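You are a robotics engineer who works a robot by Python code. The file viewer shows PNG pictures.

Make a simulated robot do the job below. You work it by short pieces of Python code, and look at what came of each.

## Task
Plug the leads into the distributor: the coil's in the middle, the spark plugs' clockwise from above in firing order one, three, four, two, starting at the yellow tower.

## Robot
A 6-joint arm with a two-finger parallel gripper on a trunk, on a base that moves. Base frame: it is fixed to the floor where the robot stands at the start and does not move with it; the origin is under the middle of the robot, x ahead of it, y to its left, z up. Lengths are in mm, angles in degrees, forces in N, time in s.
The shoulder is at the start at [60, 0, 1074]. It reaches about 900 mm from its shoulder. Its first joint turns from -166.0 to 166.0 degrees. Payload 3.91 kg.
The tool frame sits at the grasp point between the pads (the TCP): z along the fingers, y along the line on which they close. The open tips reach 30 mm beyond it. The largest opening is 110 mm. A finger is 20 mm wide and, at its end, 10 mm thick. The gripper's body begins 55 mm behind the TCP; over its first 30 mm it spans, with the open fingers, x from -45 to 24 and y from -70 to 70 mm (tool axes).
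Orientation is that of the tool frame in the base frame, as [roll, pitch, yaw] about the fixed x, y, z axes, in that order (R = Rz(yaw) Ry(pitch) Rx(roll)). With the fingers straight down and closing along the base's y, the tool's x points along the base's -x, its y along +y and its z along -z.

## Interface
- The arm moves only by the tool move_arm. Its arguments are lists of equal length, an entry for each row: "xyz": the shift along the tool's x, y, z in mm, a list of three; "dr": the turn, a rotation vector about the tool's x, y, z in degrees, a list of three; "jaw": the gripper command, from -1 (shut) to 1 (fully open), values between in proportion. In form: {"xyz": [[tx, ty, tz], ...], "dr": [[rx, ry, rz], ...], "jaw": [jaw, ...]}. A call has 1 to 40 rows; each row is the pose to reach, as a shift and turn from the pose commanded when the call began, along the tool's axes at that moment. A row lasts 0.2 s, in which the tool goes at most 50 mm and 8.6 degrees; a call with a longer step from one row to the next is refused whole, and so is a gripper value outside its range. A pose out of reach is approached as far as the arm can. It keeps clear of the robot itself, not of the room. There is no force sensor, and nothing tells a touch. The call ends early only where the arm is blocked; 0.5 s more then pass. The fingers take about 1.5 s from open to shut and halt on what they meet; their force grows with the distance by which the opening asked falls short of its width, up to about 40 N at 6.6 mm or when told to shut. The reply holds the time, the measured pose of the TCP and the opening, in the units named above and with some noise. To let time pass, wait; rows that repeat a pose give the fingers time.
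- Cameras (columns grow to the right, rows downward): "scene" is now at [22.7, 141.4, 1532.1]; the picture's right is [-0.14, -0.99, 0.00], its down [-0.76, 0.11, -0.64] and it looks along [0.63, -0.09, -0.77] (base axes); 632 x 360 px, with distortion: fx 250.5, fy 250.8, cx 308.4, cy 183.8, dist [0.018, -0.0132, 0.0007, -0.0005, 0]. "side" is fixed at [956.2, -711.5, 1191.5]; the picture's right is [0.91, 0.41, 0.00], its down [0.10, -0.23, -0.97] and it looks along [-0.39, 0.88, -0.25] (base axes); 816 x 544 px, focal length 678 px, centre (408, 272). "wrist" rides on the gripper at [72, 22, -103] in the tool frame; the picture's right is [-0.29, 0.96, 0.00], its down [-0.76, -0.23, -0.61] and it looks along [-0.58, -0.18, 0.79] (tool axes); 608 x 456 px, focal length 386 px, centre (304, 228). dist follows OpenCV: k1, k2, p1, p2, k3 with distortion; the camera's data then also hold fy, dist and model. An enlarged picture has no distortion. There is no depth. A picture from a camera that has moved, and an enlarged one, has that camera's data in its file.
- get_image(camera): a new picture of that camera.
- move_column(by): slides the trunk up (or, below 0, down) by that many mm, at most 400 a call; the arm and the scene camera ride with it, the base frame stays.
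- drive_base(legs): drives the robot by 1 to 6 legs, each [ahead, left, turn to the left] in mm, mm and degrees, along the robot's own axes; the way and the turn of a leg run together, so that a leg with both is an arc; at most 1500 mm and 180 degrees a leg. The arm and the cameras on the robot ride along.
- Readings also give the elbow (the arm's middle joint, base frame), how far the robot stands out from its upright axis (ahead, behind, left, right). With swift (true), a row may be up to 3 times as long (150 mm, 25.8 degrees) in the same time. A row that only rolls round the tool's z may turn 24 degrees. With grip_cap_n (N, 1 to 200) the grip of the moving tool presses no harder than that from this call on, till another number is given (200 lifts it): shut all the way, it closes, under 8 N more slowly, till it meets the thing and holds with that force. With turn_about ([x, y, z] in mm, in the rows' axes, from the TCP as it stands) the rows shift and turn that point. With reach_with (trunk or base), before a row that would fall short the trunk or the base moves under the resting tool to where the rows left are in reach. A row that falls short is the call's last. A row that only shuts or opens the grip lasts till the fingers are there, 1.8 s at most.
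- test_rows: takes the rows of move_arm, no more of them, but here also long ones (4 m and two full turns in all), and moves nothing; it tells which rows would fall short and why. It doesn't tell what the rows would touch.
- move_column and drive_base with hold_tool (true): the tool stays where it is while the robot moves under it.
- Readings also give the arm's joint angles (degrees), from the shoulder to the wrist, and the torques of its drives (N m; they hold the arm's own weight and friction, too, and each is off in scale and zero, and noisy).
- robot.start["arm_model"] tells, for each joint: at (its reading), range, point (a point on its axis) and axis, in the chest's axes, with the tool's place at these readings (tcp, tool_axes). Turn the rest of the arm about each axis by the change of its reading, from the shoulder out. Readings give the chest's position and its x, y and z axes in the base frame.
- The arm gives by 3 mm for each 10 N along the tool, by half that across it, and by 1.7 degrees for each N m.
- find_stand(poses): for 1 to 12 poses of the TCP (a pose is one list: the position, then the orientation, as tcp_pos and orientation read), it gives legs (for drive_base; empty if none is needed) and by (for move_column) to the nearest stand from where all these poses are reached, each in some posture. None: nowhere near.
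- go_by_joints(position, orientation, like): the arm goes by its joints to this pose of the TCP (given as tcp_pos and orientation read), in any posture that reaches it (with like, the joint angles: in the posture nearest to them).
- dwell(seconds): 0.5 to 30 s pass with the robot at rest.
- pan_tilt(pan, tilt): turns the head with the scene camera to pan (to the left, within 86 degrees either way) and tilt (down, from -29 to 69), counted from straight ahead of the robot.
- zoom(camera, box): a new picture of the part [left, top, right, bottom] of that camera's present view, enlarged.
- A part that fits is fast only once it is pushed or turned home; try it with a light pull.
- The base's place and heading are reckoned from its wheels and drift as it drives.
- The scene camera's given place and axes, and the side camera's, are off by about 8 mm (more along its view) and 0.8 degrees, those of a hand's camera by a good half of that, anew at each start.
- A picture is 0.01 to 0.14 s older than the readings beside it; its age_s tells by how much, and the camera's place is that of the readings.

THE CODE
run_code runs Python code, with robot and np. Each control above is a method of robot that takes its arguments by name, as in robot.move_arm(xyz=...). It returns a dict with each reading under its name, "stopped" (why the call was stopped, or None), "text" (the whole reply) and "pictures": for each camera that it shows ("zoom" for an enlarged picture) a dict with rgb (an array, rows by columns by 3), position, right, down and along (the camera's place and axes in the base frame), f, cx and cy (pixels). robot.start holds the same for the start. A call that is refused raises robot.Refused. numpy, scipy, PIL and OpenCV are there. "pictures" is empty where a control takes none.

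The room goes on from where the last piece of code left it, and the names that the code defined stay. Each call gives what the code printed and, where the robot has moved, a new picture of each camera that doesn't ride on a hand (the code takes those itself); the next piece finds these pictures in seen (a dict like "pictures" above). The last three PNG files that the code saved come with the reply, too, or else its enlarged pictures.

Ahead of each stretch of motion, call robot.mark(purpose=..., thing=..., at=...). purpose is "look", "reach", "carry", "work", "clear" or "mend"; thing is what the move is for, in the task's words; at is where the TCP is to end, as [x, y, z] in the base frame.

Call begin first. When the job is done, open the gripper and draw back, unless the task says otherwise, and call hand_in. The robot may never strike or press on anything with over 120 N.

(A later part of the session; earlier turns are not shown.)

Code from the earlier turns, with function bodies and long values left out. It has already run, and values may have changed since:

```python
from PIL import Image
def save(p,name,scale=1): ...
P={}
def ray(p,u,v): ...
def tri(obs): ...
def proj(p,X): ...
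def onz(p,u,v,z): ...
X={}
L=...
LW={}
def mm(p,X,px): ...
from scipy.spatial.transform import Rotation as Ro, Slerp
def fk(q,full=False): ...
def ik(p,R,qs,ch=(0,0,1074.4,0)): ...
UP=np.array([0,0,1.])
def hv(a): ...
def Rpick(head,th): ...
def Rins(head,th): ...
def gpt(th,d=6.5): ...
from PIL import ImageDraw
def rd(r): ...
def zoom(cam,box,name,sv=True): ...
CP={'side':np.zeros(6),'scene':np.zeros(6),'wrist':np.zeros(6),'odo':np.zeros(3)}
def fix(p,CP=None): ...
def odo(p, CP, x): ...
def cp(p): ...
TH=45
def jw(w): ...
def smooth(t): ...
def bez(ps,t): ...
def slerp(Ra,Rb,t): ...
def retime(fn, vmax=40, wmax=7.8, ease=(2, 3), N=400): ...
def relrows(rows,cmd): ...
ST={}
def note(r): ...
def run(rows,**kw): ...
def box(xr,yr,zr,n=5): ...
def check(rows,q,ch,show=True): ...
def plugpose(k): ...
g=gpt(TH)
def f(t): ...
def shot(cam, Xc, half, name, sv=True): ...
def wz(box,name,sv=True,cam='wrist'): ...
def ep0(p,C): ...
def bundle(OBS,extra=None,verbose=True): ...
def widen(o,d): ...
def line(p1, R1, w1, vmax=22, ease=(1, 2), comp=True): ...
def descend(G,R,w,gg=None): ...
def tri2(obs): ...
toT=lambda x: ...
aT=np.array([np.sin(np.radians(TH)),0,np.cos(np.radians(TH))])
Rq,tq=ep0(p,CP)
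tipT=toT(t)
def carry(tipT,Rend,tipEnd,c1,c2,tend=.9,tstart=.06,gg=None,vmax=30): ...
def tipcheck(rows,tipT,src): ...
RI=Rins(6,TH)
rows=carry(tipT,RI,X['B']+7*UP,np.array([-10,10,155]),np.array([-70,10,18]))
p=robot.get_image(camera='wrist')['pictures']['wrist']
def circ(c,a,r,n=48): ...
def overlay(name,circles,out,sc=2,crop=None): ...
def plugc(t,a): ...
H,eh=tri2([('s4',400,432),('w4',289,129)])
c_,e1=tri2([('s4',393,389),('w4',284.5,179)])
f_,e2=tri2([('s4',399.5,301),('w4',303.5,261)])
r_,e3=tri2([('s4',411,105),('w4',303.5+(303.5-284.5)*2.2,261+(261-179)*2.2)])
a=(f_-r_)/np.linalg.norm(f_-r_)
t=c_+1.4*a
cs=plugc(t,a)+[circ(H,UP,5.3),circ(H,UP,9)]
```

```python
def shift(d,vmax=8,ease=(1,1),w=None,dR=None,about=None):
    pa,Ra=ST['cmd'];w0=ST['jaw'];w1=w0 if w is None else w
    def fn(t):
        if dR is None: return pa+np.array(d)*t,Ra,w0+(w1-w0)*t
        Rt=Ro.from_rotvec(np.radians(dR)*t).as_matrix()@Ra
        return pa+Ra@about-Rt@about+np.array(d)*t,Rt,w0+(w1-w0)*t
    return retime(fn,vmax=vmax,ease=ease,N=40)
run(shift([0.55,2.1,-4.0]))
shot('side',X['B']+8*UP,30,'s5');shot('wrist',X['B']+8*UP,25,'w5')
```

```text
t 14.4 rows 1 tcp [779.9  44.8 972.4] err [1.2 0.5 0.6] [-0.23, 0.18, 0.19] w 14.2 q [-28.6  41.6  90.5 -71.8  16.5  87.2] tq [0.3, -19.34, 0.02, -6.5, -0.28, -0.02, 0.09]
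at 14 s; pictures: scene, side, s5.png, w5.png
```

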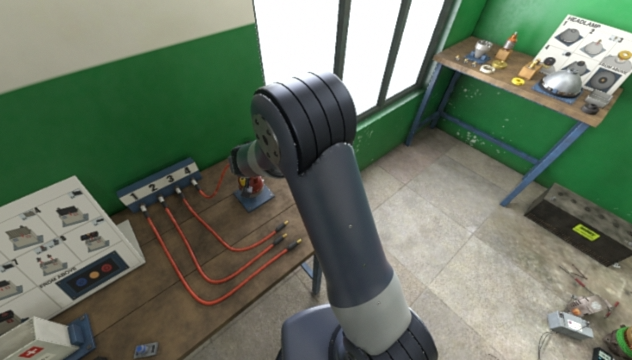

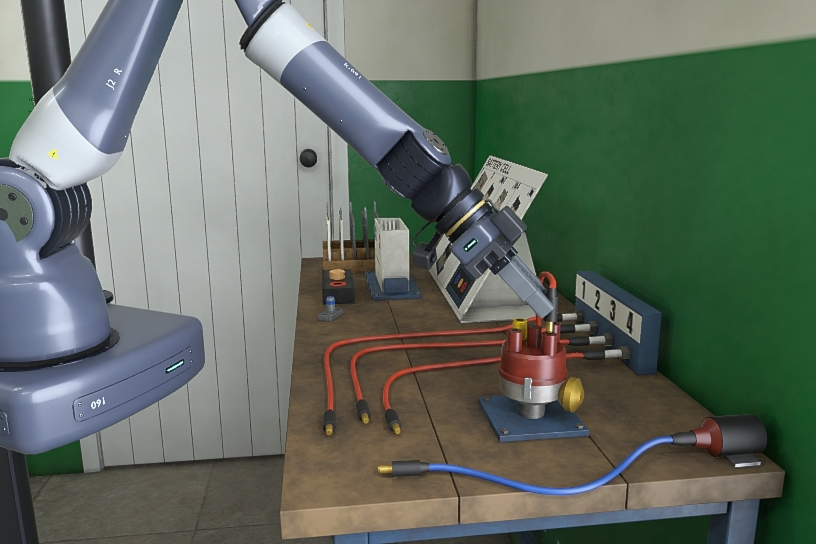

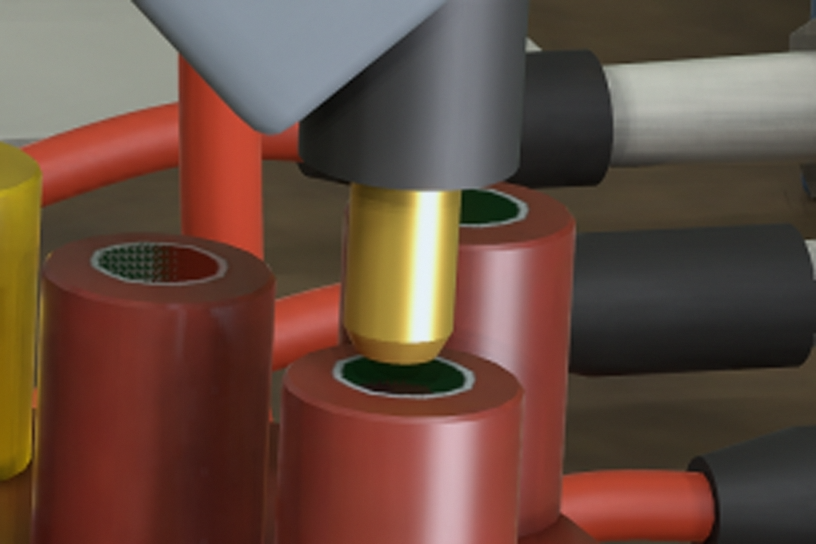

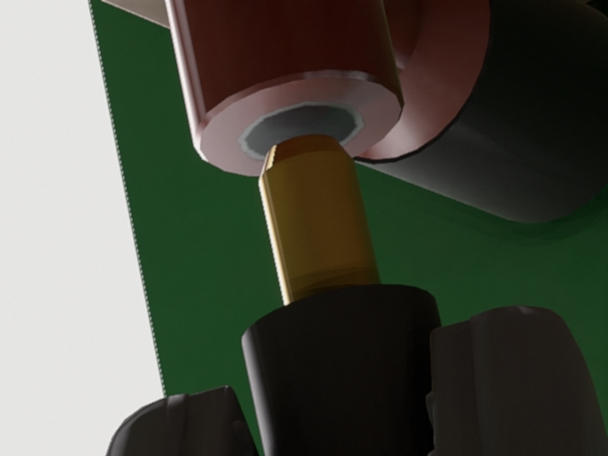

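```python
H,eh=tri2([('s5',404,375),('w5',301,131)]);c_,e1=tri2([('s5',399.5,332.5),('w5',306,170)])
off=H-(c_-1.4*UP);print(H,eh,c_,e1,off.round(2).tolist())
if np.linalg.norm(off[:2])<0.9:
    pa,Ra=ST['cmd'];dz=-off[2]+15+2
    rows=[(pa+[off[0],off[1],-z],Ra,0) for z in [1.5,4.5,8.5,12.5,dz-2.5,dz]]
    run(rows)
    shot('side',X['B']+15*UP,45,'s6');shot('wrist',X['B']+8*UP,35,'w6')
```

```text
[803.6  46.6 921.2] [np.float64(0.12669245024241602), np.float64(0.12669245024220818)] [803.2  46.3 924.7] [np.float64(0.24577399740567007), np.float64(0.24577399740559353)] [0.37, 0.27, -2.07]
t 15.9 rows 6 tcp [780.5  45.1 958.1] err [1.4 0.5 5.4] [-0.24, -0.43, 0.12] w 14.2 q [-28.6  43.5  90.8 -80.9  16.   96.5] tq [-0.01, -11.73, -0.05, -2.45, 0.22, -0.38, 0.08]
at 16 s; pictures: scene, side, s6.png, w6.png
```

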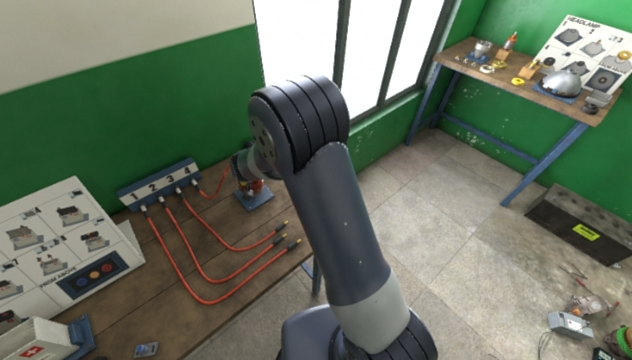

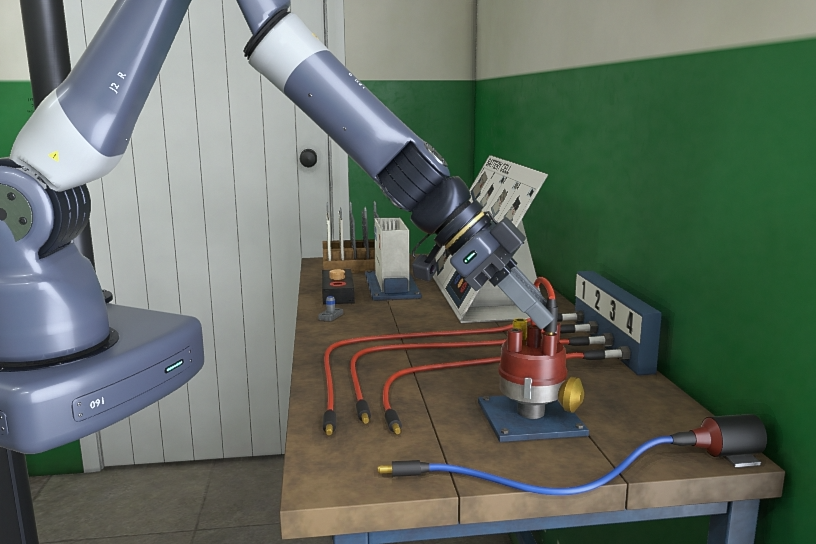

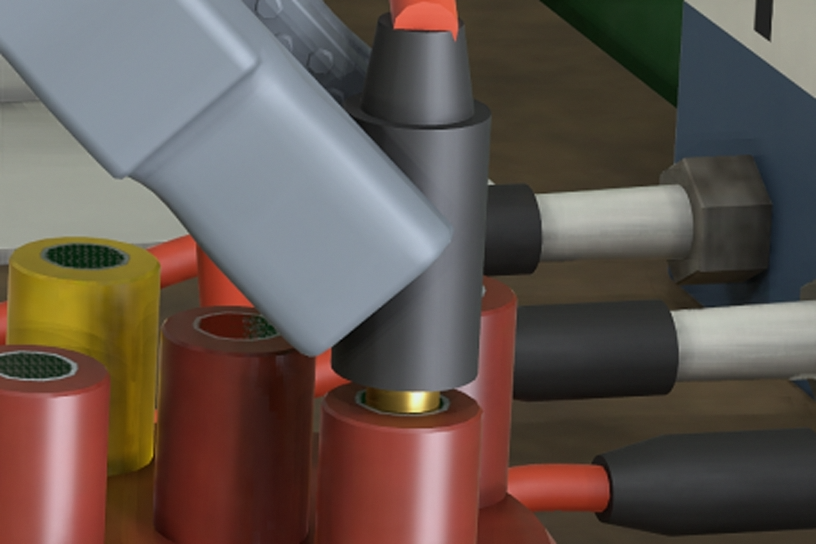

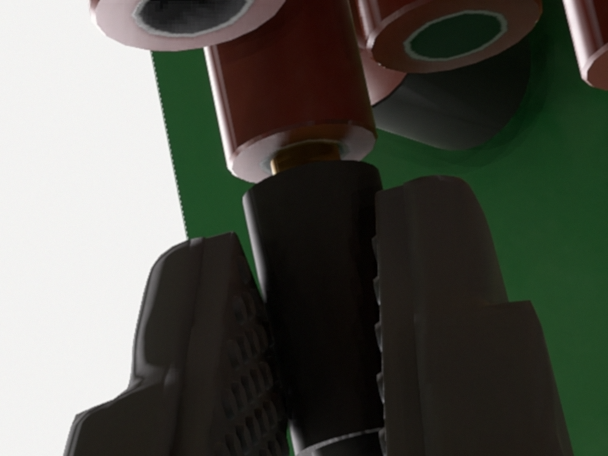

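```python
pa,Ra=ST['cmd']
run([(pa+[0,0,-2],Ra,0),(pa+[0,0,-4],Ra,0)])
shot('side',X['B']+15*UP,45,'s7');shot('wrist',X['B']+8*UP,35,'w7')
```

```text
t 16.5 rows 2 tcp [780.2  44.2 953.5] err [ 1.1 -0.4  4.8] [-0.09, -0.51, 0.16] w 14.2 q [-28.7  43.9  91.  -83.2  16.   99. ] tq [-0.83, -11.46, -0.07, -1.92, 0.26, -0.42, 0.05]
at 16 s; pictures: scene, side, s7.png, w7.png
```

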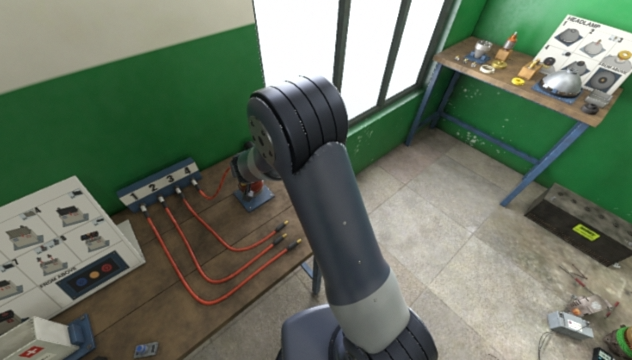

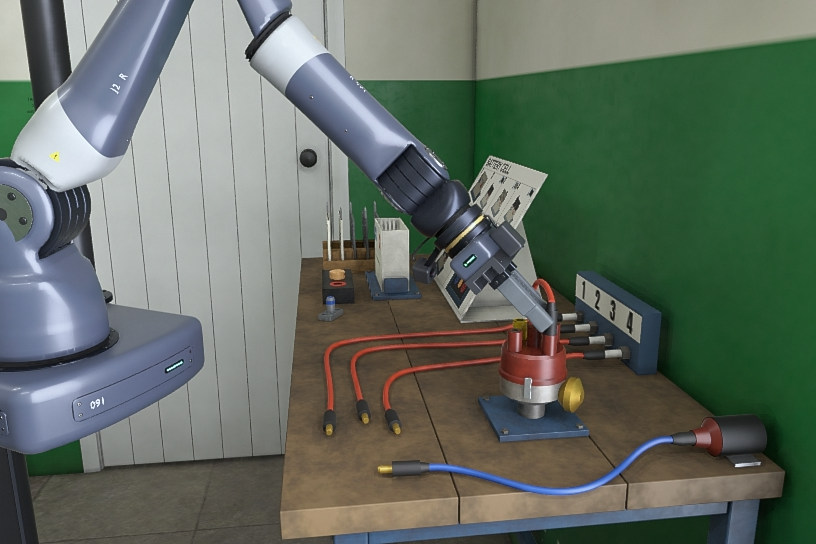

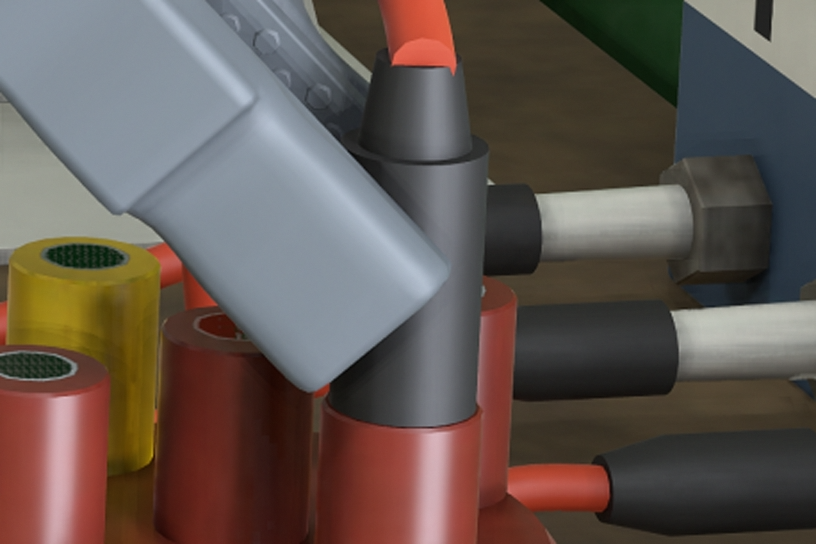

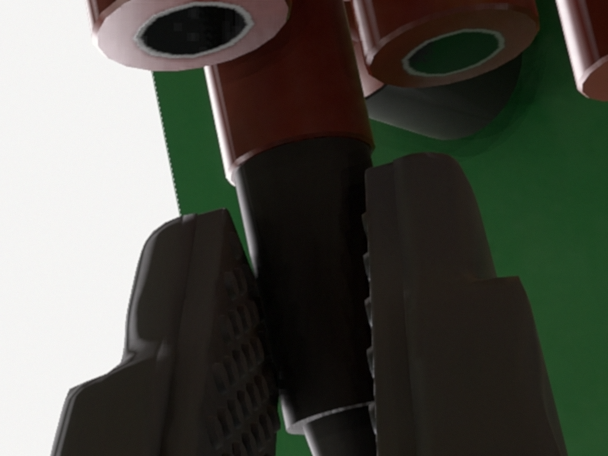

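```python
robot.mark(purpose='work',thing='spark plug lead 4',at=ST['tcp'].round(1).tolist())
pa,Ra=ST['cmd']
run([(pa+[0,0,3.5],Ra,0),(pa+[0,0,5.8],Ra,0)])
shot('side',X['B']+15*UP,45,'s8');shot('side',X['B']+[0,60,20],130,'s8b');shot('scene',X['B']+[0,80,0],160,'c8')
```

```text
t 17.1 rows 2 tcp [780.6  44.2 953.8] err [ 1.5 -0.4 -0.7] [-0.21, -0.02, 0.29] w 14.2 q [-28.5  43.7  90.7 -79.8  15.8  95.5] tq [0.84, -19.36, 0.03, -6.66, -0.33, -0.09, 0.08]
at 17 s; pictures: scene, side, s8.png, s8b.png, c8.png
```

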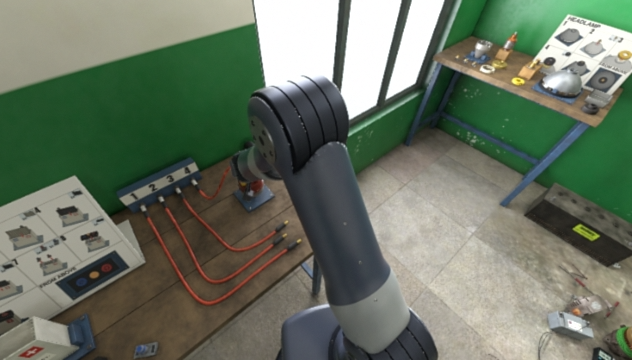

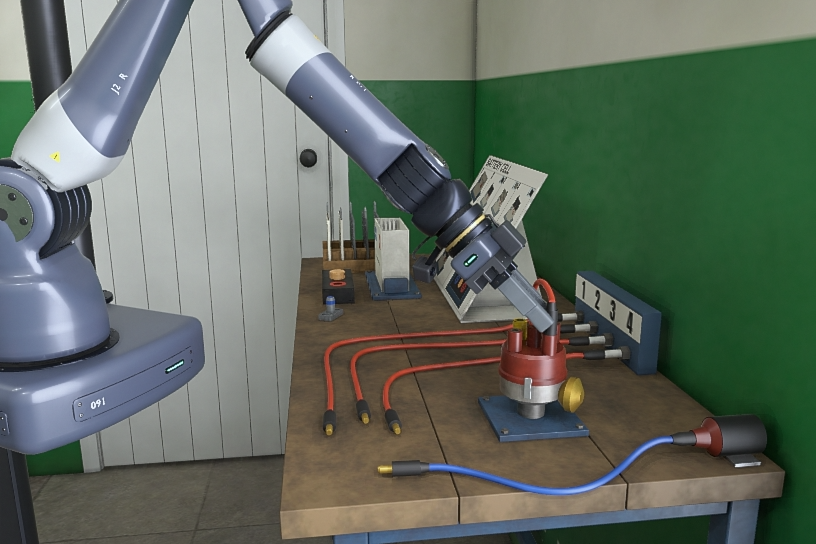

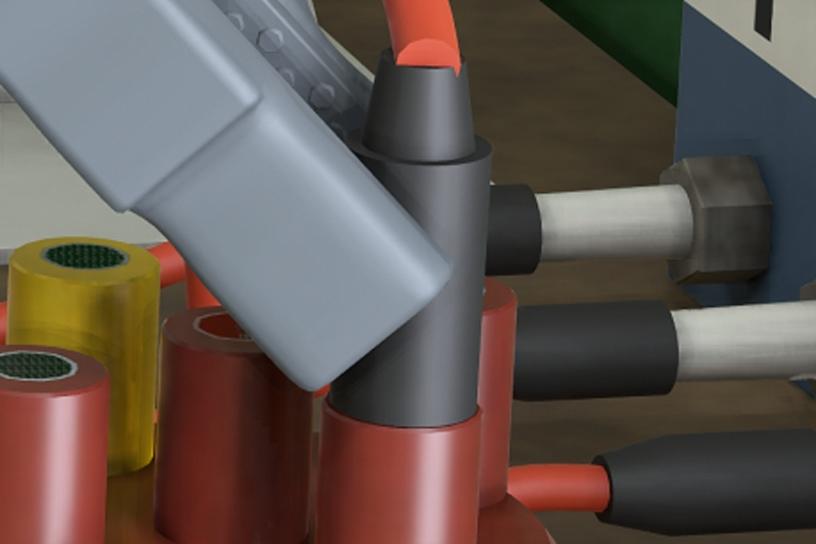

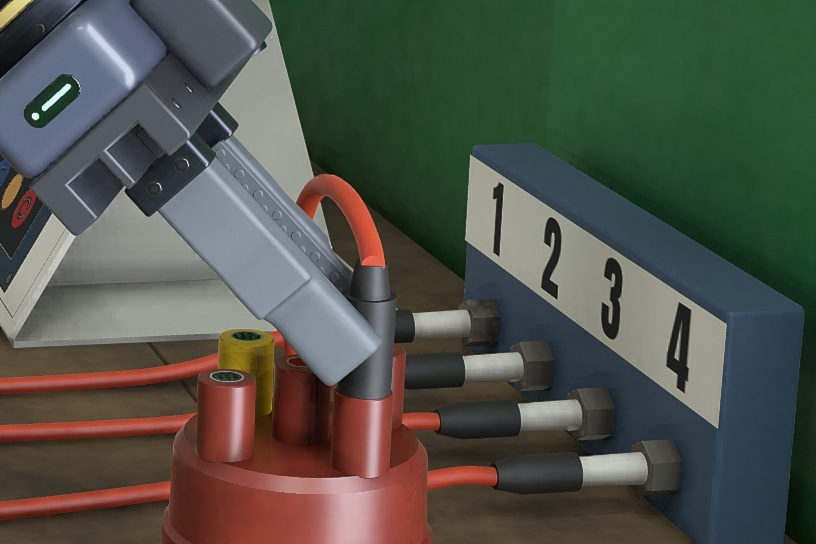

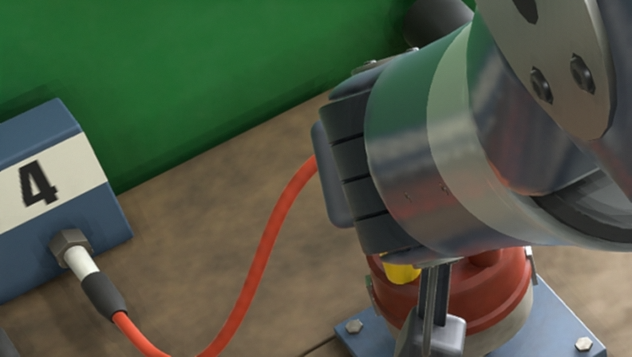

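```python
import cv2
OFF=np.array([1.7,0.1,0.9])
def gold(p):
    hsv=cv2.cvtColor(p['rgb'],cv2.COLOR_RGB2HSV);m=((hsv[...,0]>17)&(hsv[...,0]<32)&(hsv[...,1]>140)&(hsv[...,2]>140)).astype(np.uint8)
    m=cv2.morphologyEx(m,cv2.MORPH_CLOSE,np.ones((7,7)))
    n,l,s,c=cv2.connectedComponentsWithStats(m);return sorted([c[i].round(1).tolist() for i in range(1,n) if s[i,4]>200])
now=zoom('side',[300,370,480,490],'chk',False);print(gold(P['s_plugs']),gold(now))
def grasp_pose(k,th=TH):
    d=X['t'+k]-X['b'+k];head=np.degrees(np.arctan2(d[1],d[0]));G=X['t'+k]-35.3*hv(head);G[2]=807.3
    return G,Rpick(head,th)
def release_to(G,R,w_open,w_end,back,c2,gg=None,t0=.12,t1=.85,vend=14):
    gg=g if gg is None else gg
    pa,Ra=ST['cmd'];Ga=pa+Ra@gg;Gb=G-OFF
    rows=[(pa,Ra,w_open)]
    def fn(t):
        Rt=slerp(Ra,R,np.clip((t-t0)/(t1-t0),0,1))
        return bez([Ga,Ga+back,Gb+c2,Gb+[0,0,c2[2]*.45],Gb],t)-Rt@gg,Rt,w_open+(w_end-w_open)*smooth((t-.25)/.4)
    return rows,retime(fn,vmax=lambda t:(20 if t<.1 else 36 if t<.9 else vend),wmax=7.6,ease=(1,2))
G,R=grasp_pose('3')
r0,r1=release_to(G,R,27,28,np.array([-75,-8,55.]),np.array([0,10,190.]))
check(r1,ST['q'],ST['ch'])
for p,Rr,w in r1: print((p+Rr@g+OFF),round(np.degrees(Ro.from_matrix(Rr@R.T).magnitude())))
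```

```text
[[132.5, 271.1], [297.1, 220.6], [384.5, 449.5], [439.8, 267.5], [689.1, 201.6]] [[133.7, 274.0], [298.3, 224.1], [384.1, 449.3], [441.0, 270.6]]
n 25 ikerr 0.0 body-cap 33 body-table 32 qmin [-45.2  29.4  93.  -81.9  16.3 -37.7] qmax [-29.   58.5  99.9 -35.3  56.9  98.9] dqmax [ 1.2  3.7  3.2 13.   3.2 19.6]
[791.8  45.5 948.6] 139
[775.1  42.3 958.1] 139
[757.9  38.1 965.6] 134
[745.7  34.6 969.5] 127
[733.7  30.8 972.3] 120
[722.1  26.8 973.8] 112
[710.9  22.7 974. ] 105
[700.2  18.5 973. ] 97
[690.2  14.3 970.7] 90
[680.8  10.2 967.2] 83
[672.2   6.2 962.5] 75
[664.4   2.4 956.6] 68
[657.3  -1.2 949.6] 60
[651.   -4.5 941.5] 53
[645.6  -7.6 932.4] 46
[641.  -10.4 922.4] 38
[637.1 -12.8 911.5] 31
[634.  -15.  899.9] 23
[631.5 -16.8 887.6] 16
[629.7 -18.2 874.8] 8
[628.5 -19.4 861.5] 1
[627.3 -20.7 837.3] 0
[627.1 -21.1 823.7] 0
[627.1 -21.2 812.8] 0
[627.1 -21.2 807.3] 0
at 17 s; pictures: 076_zoom.png
```

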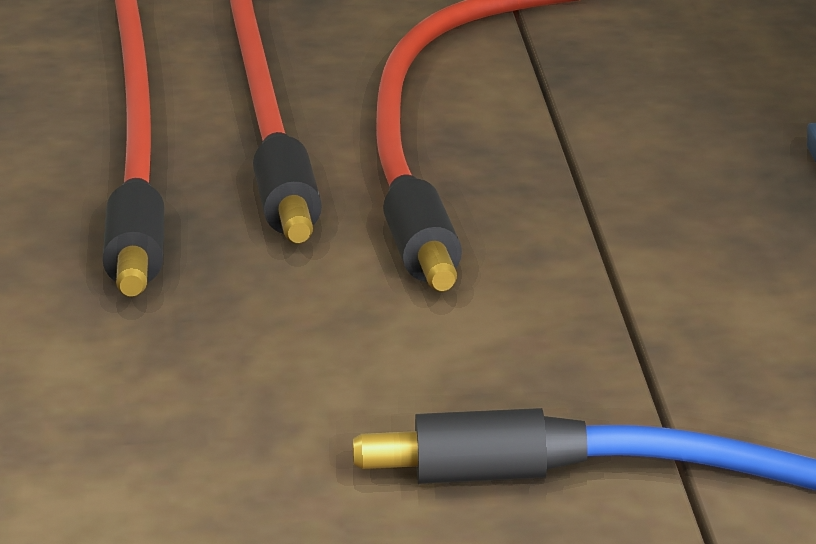

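```python
def clear(thing,w,d):
    pa,Ra=ST['cmd'];d=np.array(d,float)
    robot.mark(purpose='clear',thing=thing,at=(pa+d).round(1).tolist())
    return run([(pa,Ra,w),(pa+.35*d,Ra,w),(pa+d,Ra,w)])
def reach(G,R,w_end,c1,c2,gg=None,t0=0.02,t1=.82,vend=14):
    gg=g if gg is None else gg
    pa,Ra=ST['cmd'];Ga=pa+Ra@gg;Gb=G-OFF;w0=ST['jaw'];c1=np.array(c1,float);c2=np.array(c2,float)
    def fn(t):
        Rt=slerp(Ra,R,np.clip((t-t0)/(t1-t0),0,1))
        return bez([Ga,Ga+c1,Gb+c2,Gb+[0,0,c2[2]*.45],Gb],t)-Rt@gg,Rt,w0+(w_end-w0)*smooth((t-.1)/.4)
    return retime(fn,vmax=lambda t:(36 if t<.9 else vend),wmax=7.8,ease=(1,2))
r=clear('spark plug lead 4',27,[-26,-3,16])
if not r['stopped']:
    G,R=grasp_pose('3')
    rows=reach(G,R,28,[-50,-8,25],[0,10,160]);check(rows,ST['q'],ST['ch'])
    robot.mark(purpose='reach',thing='spark plug lead 3',at=(G-R@g).round(1).tolist())
    rows.append((rows[-1][0],rows[-1][1],0));run(rows)
    shot('side',G+8*UP,55,'s9');wz([220,100,400,260],'w9');shot('scene',X['C']+[0,50,0],130,'c9')
```

```text
t 18.4 rows 3 tcp [754.9  41.4 971.5] err [ 1.8 -0.2  1. ] [-0.23, 0.18, 0.19] w 27.2 q [-29.8  39.2  95.5 -80.1  16.7  96.8] tq [0.6, -17.13, -0.02, -6.03, -0.21, 0.0, 0.02]
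n 22 ikerr 0.0 body-cap 59 body-table 32 qmin [-45.2  32.   96.2 -73.9  17.1 -37. ] qmax [-30.   58.5  98.5 -35.4  56.6  87.4] dqmax [ 1.3  4.2  0.4 13.5  3.3 20.5]
t 23.7 rows 23 tcp [618.6 -10.  830.2] err [ 1.6 -0.1  2. ] [-0.24, -0.0, -0.03] w 14.3 q [-45.3  58.4  96.  -60.   54.  -31.9] tq [0.31, -18.8, -0.04, -2.05, -0.32, 0.69, 0.05]
at 24 s; pictures: scene, side, s9.png, w9.png, c9.png
```

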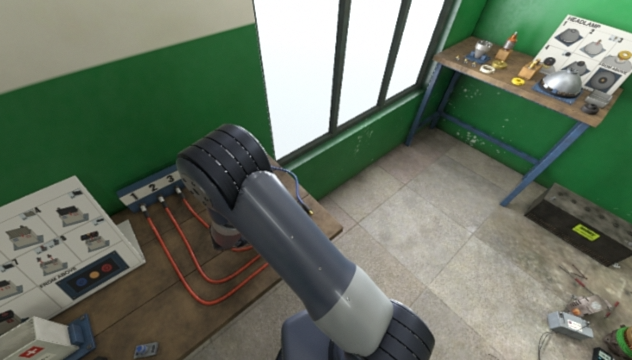

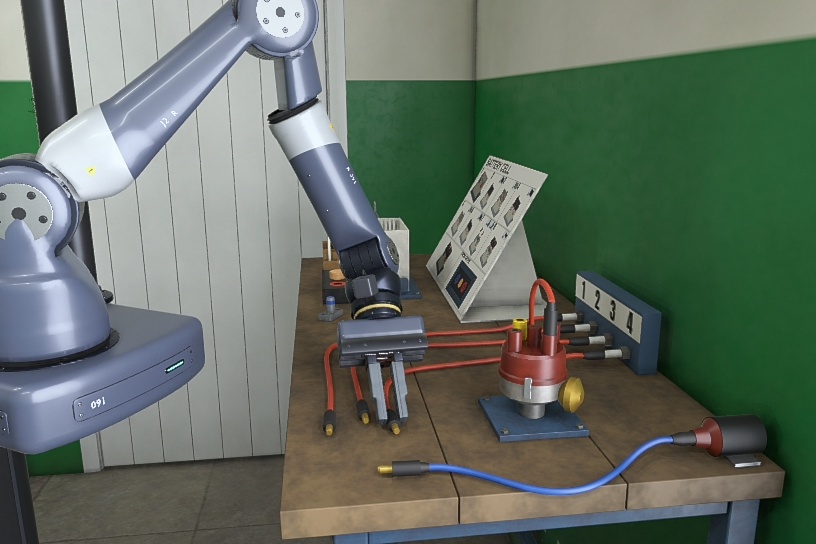

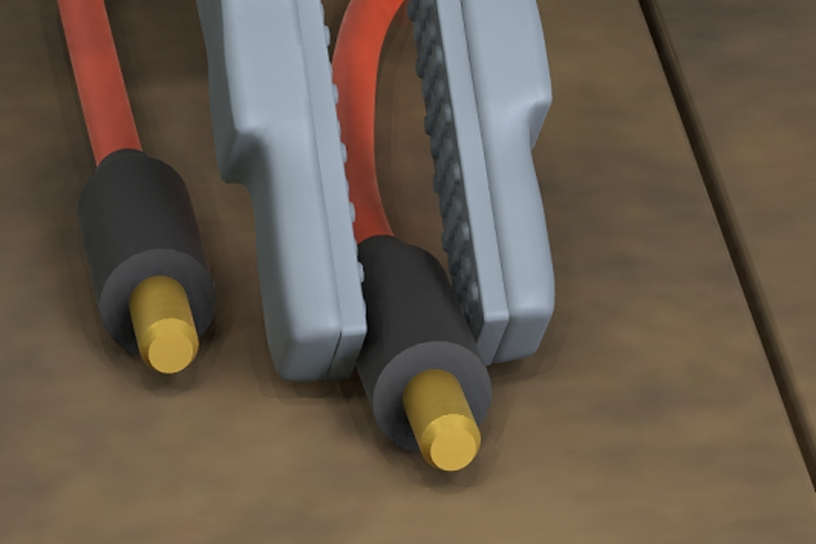

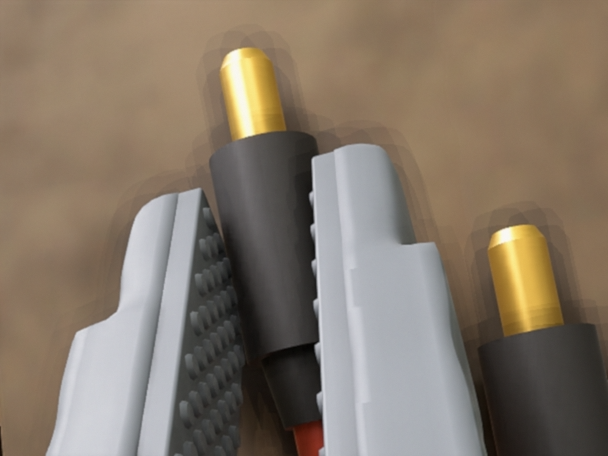

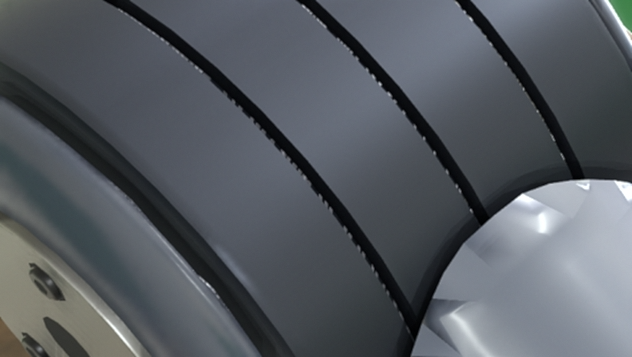

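```python
cmdB=np.array([779.07,44.57,969.75])   # commanded TCP with the pin's tip at the mouth of B
tipT=np.array([19.3,-0.2,50.1])
def carry2(pEnd,Rend,c1,c2,c3,tend=.8,tstart=.05,gg=None,vend=14):
    gg=g if gg is None else gg
    pa,Ra=ST['cmd'];Ga=pa+Ra@gg;Gb=pEnd+Rend@gg;c1,c2,c3=[np.array(c,float) for c in(c1,c2,c3)]
    def fn(t):
        s=np.clip((t-tstart)/(tend-tstart),0,1);Rt=slerp(Ra,Rend,s)
        return bez([Ga,Ga+c1,Gb+c2,Gb+c3,Gb],t)-Rt@gg,Rt,0
    return retime(fn,vmax=lambda t:30 if t<.8 else vend,wmax=7.6)
pEnd=cmdB+(X['C']-X['B'])*[1,1,0]+3.5*UP
rows=carry2(pEnd,RI,[0,0,150],[-110,-15,10],[-30,-3,9])
check(rows,ST['q'],ST['ch']);tipcheck([(p+OFF,R,w) for p,R,w in rows],tipT,X['sp3'])
shot('side',X['C']+[0,0,20],70,'s9b')
```

```text
n 24 ikerr 0.0 body-cap 34 body-table 44 qmin [-45.1  34.6  87.  -72.4  20.5 -34.5] qmax [-33.2  56.7  97.8 -35.4  55.2  92. ] dqmax [ 1.   3.9  2.3 10.3  3.  17. ]
[648.  -49.1 819.2] r 174 chord 351
[648.5 -47.9 840.2] r 173 chord 349
[648.3 -46.2 857.7] r 172 chord 345
[649.1 -42.9 872.7] r 169 chord 342
[650.9 -38.3 885.4] r 165 chord 337
[653.6 -32.4 896.1] r 159 chord 333
[657.2 -25.6 905. ] r 152 chord 328
[661.7 -18.  912.2] r 144 chord 322
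[667.   -9.7 917.9] r 135 chord 317
[673.1  -1.  922.4] r 126 chord 312
[679.9   7.9 925.8] r 115 chord 307
[687.4  17.1 928.2] r 104 chord 302
[695.5  26.2 929.8] r 93 chord 298
[704.1  35.1 930.8] r 82 chord 293
[713.2  43.8 931.3] r 70 chord 290
[722.6  52.2 931.5] r 59 chord 286
[732.3  60.  931.3] r 49 chord 283
[742.2  67.4 931. ] r 39 chord 281
[752.2  74.1 930.5] r 31 chord 279
[762.1  80.2 930.1] r 25 chord 278
[774.8  84.1 929.2] r 22 chord 274
[786.4  86.4 927.7] r 24 chord 271
[794.1  87.4 926.1] r 27 chord 270
[797.9  87.8 925.1] r 30 chord 269
at 24 s; pictures: s9b.png
```

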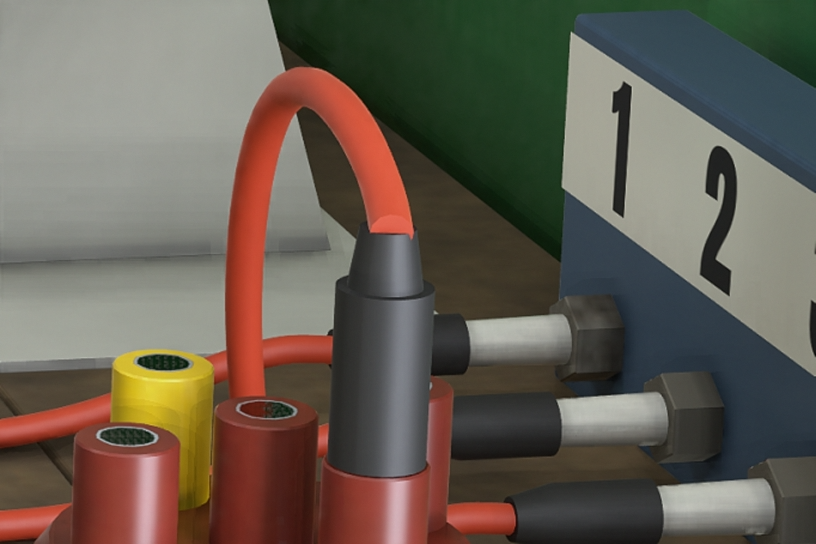

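```python
robot.mark(purpose='carry',thing='spark plug lead 3',at=(pEnd+OFF-18.5*UP).round(1).tolist())
run(rows)
shot('side',X['C']+25*UP,65,'s10');shot('wrist',X['C']+8*UP,25,'w10')
p=robot.get_image(camera='wrist')['pictures']['wrist'];Image.fromarray(p['rgb']).point(lambda v:int(255*(v/255)**.7)).resize((912,684),Image.LANCZOS).save('w10full.png')
```

```text
t 29.0 rows 24 tcp [776.1  84.7 973.5] err [ 1.6 -1.   0.2] [-0.15, 0.08, -0.04] w 14.3 q [-33.3  43.5  86.8 -67.7  20.6  86.3] tq [-1.05, -19.25, 0.02, -7.89, -0.38, -1.06, -0.01]
at 29 s; pictures: scene, side, s10.png, w10.png, w10full.png
```

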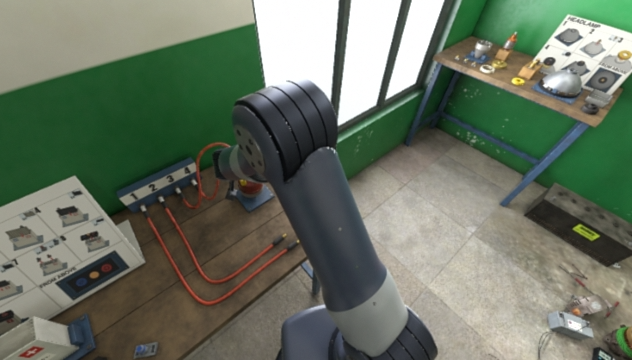

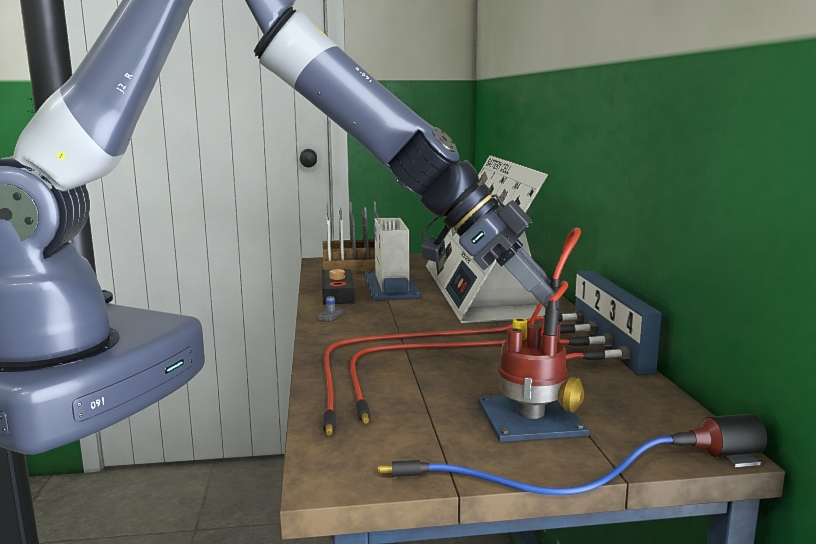

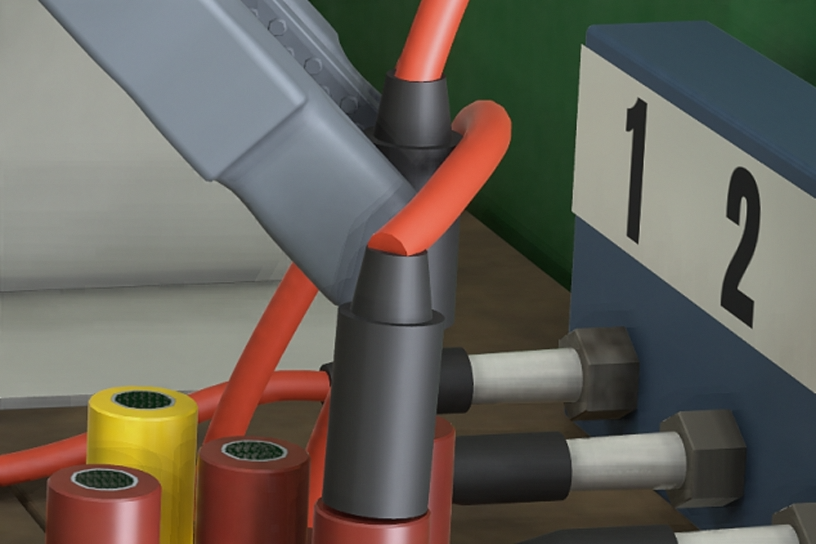

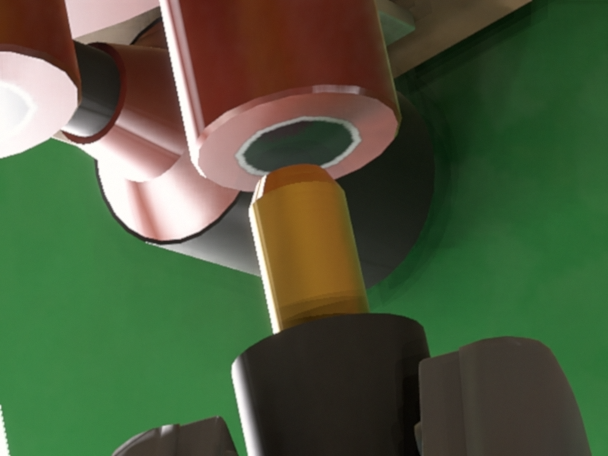

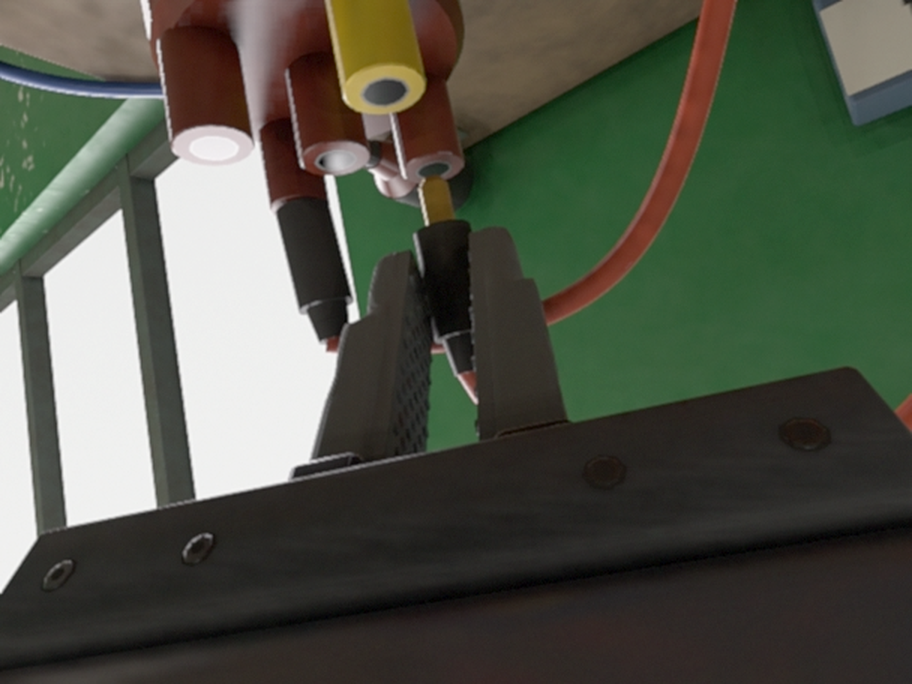

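```python
shot('side',X['C']+48*UP,30,'s10a');shot('side',X['B']+5*UP,30,'s10b');wz([255,140,375,280],'w10a')
Image.fromarray(P['w10a']['rgb']).point(lambda v:int(255*(v/255)**.6)).save('w10a.png')
```

```text
at 29 s; pictures: s10a.png, s10b.png, w10a.png
```

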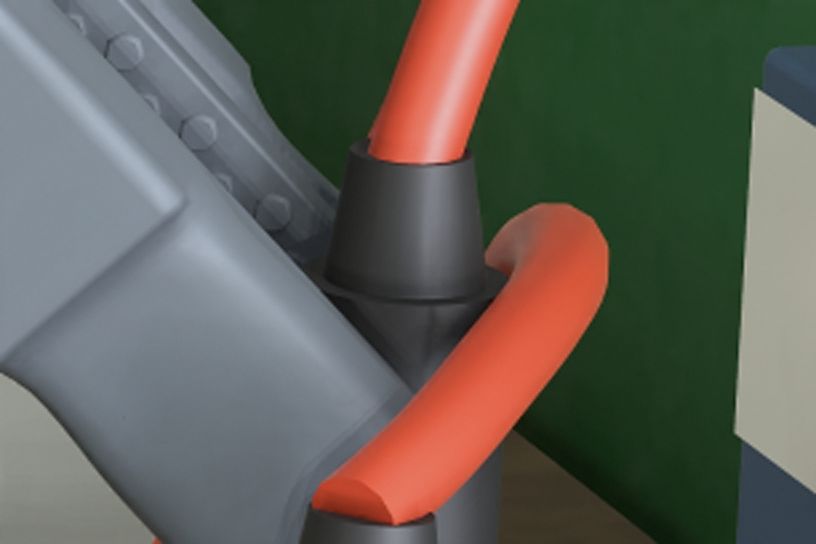

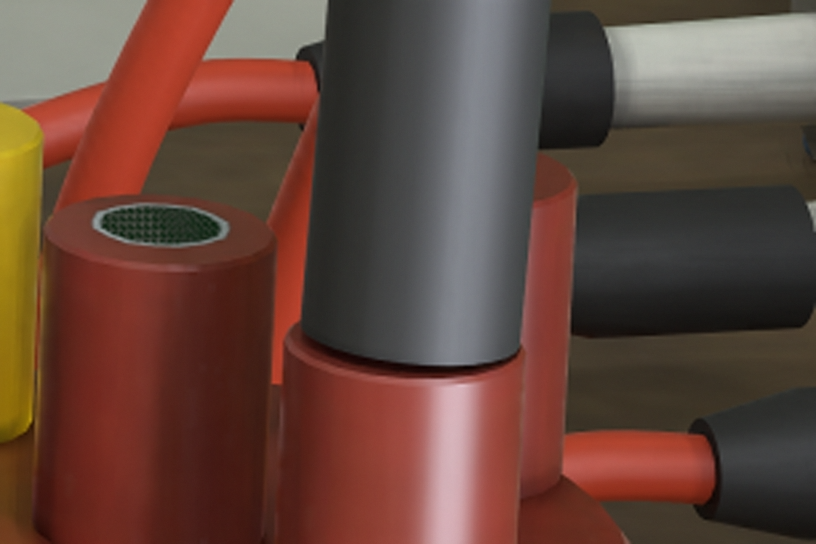

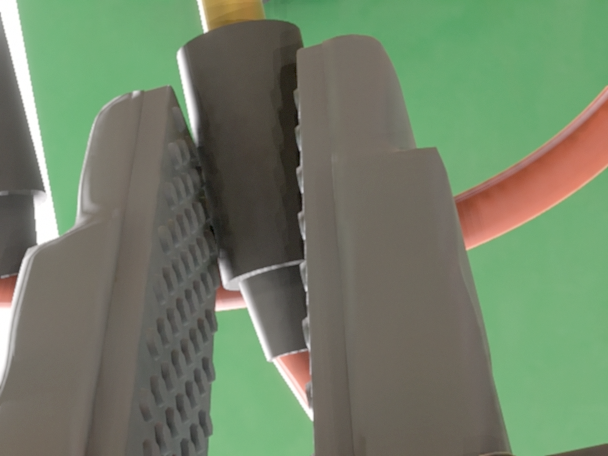

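```python
def basepx(name,u,v):
    p=P[name];f0={'wrist':386.1,'side':678.0}[p['cam']];c0={'wrist':(304,228),'side':(408,272)}[p['cam']]
    return np.array([c0[0]+(u-p['cx'])*f0/p['f'],c0[1]+(v-p['cy'])*f0/p['f']])
print(basepx('w5',306,170).round(2).tolist(),basepx('w10',297,201.5).round(2).tolist())
def ony(name,u,v,y):
    o,d=ray(cp(P[name]),u,v);return o+d*(y-o[1])/d[1]
H,eh=tri2([('s_top',574,161),('w10',299,148)]);print('hole',H.round(2).tolist(),eh)
print('ref top s4',ony('s4',414,38,44.3).round(2).tolist(),'ring',ony('s4',411,105,44.3).round(2).tolist(),'pin',[802.7,44.1,928.8])
for y in (86,87,88): print(y,ony('s10a',413,150,y).round(2).tolist(),ony('s10a',406,277,y).round(2).tolist())
o,d=ray(cp(P['w10']),297,201.5)
for x in (797.5,798.5,799.5): print((o+d*(x-o[0])/d[0]).round(2).tolist())
```

```text
[288.74, 124.26] [288.93, 124.11]
hole [799.28, 86.99, 921.95] [np.float64(0.6460867182088526), np.float64(0.6460867182088699)]
ref top s4 [803.1, 44.3, 982.41] ring [803.13, 44.3, 972.29] pin [802.7, 44.1, 928.8]
86 [799.09, 86.0, 979.25] [799.03, 86.0, 969.21]
87 [798.88, 87.0, 978.98] [798.83, 87.0, 968.93]
88 [798.68, 88.0, 978.72] [798.63, 88.0, 968.66]
[797.5, 86.27, 927.91]
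[798.5, 86.22, 927.47]
[799.5, 86.16, 927.03]
at 29 s; pictures: none, as the robot has not moved
```

```python
def push(off,over=5.3):
    pa,Ra=ST['cmd'];h=-off[2];dz=h+15+over
    zs=[max(.3*h,h-2),h+1.2,h+5.5,h+10.5,h+15.5,dz-1.5,dz]
    return run([(pa+[off[0],off[1],-z],Ra,0) for z in zs])
push([0.6,0.7,-3.1])
shot('side',X['C']+20*UP,50,'s11');shot('wrist',X['C']+8*UP,45,'w11')
Image.fromarray(P['w11']['rgb']).point(lambda v:int(255*(v/255)**.6)).save('w11.png')
```

```text
t 30.6 rows 7 tcp [775.7  84.6 956.3] err [ 0.6 -1.8  6.4] [-0.25, -0.33, 0.12] w 14.3 q [-33.4  45.7  87.2 -75.8  19.8  94.6] tq [-0.53, -13.52, -0.01, -4.24, 0.12, -0.98, 0.09]
at 31 s; pictures: scene, side, s11.png, w11.png
```

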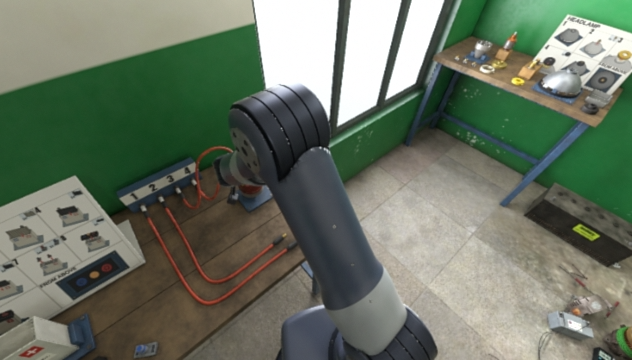

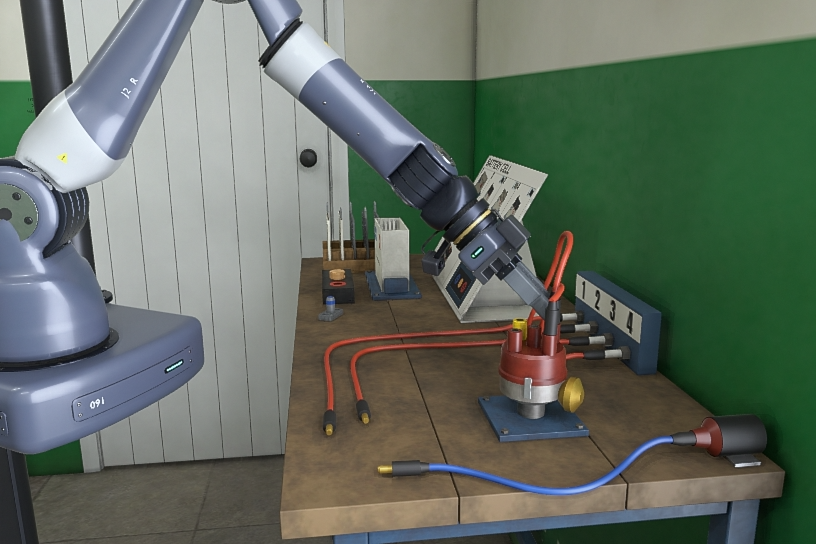

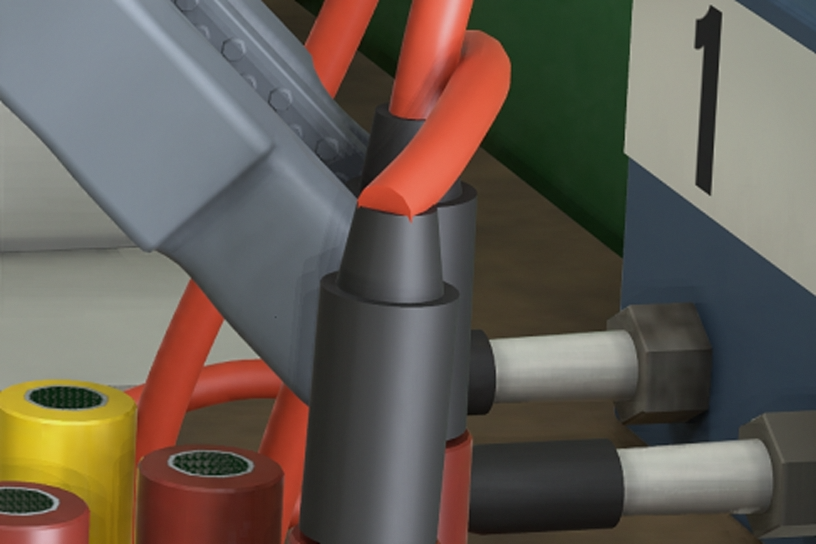

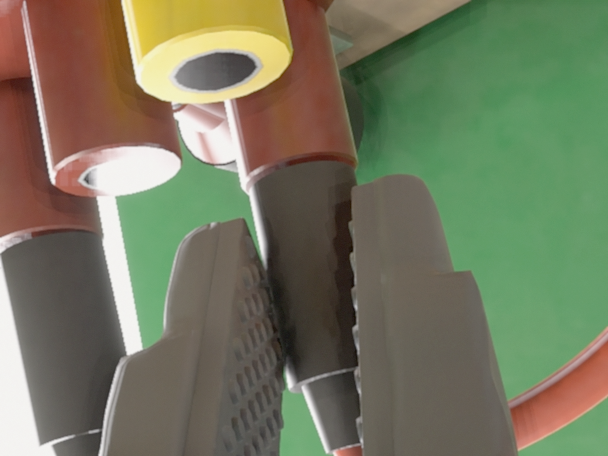

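```python
def bright(n,gm=.6): Image.fromarray(P[n]['rgb']).point(lambda v:int(255*(v/255)**gm)).save(n+'.png')
shot('wrist',X['C']+2*UP,18,'w11a');bright('w11a');shot('side',X['C']+20*UP,40,'s11a')
print(ony('s11',402,113,87),ony('s7',422,57,46.4),basepx('w11',301,178),basepx('w7',301,160))
```

```text
[797.3  87.  961.4] [803.9  46.4 961. ] [294.7 152. ] [294.9 152.7]
at 31 s; pictures: w11a.png, s11a.png
```

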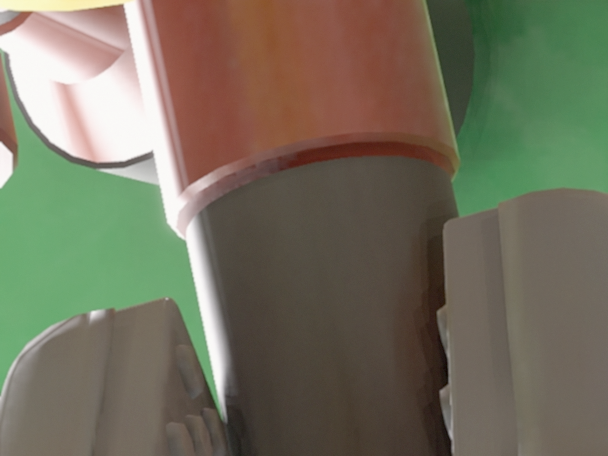

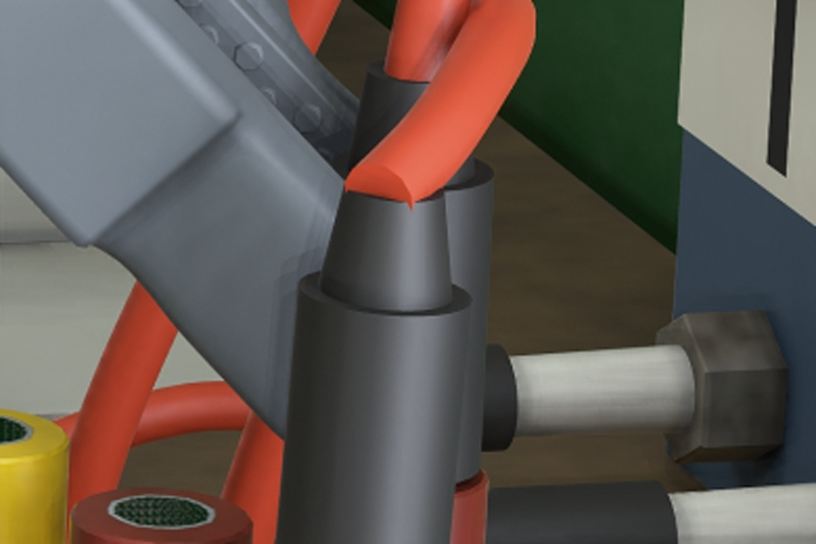

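```python
robot.mark(purpose='work',thing='spark plug lead 3',at=(ST['tcp']-UP).round(1).tolist())
pa,Ra=ST['cmd']
run([(pa+[0,0,-3],Ra,0)])
shot('wrist',X['C']+2*UP,18,'w12a');bright('w12a');shot('side',X['C']+20*UP,40,'s12a')
```

```text
t 31.1 rows 1 tcp [774.8  85.2 953.9] err [-0.3 -1.2  7. ] [-0.15, -0.62, -0.01] w 14.3 q [-33.4  45.8  87.2 -76.5  19.8  95.5] tq [-1.19, -10.9, 0.02, -2.44, 0.21, -1.04, 0.16]
at 31 s; pictures: scene, side, w12a.png, s12a.png
```

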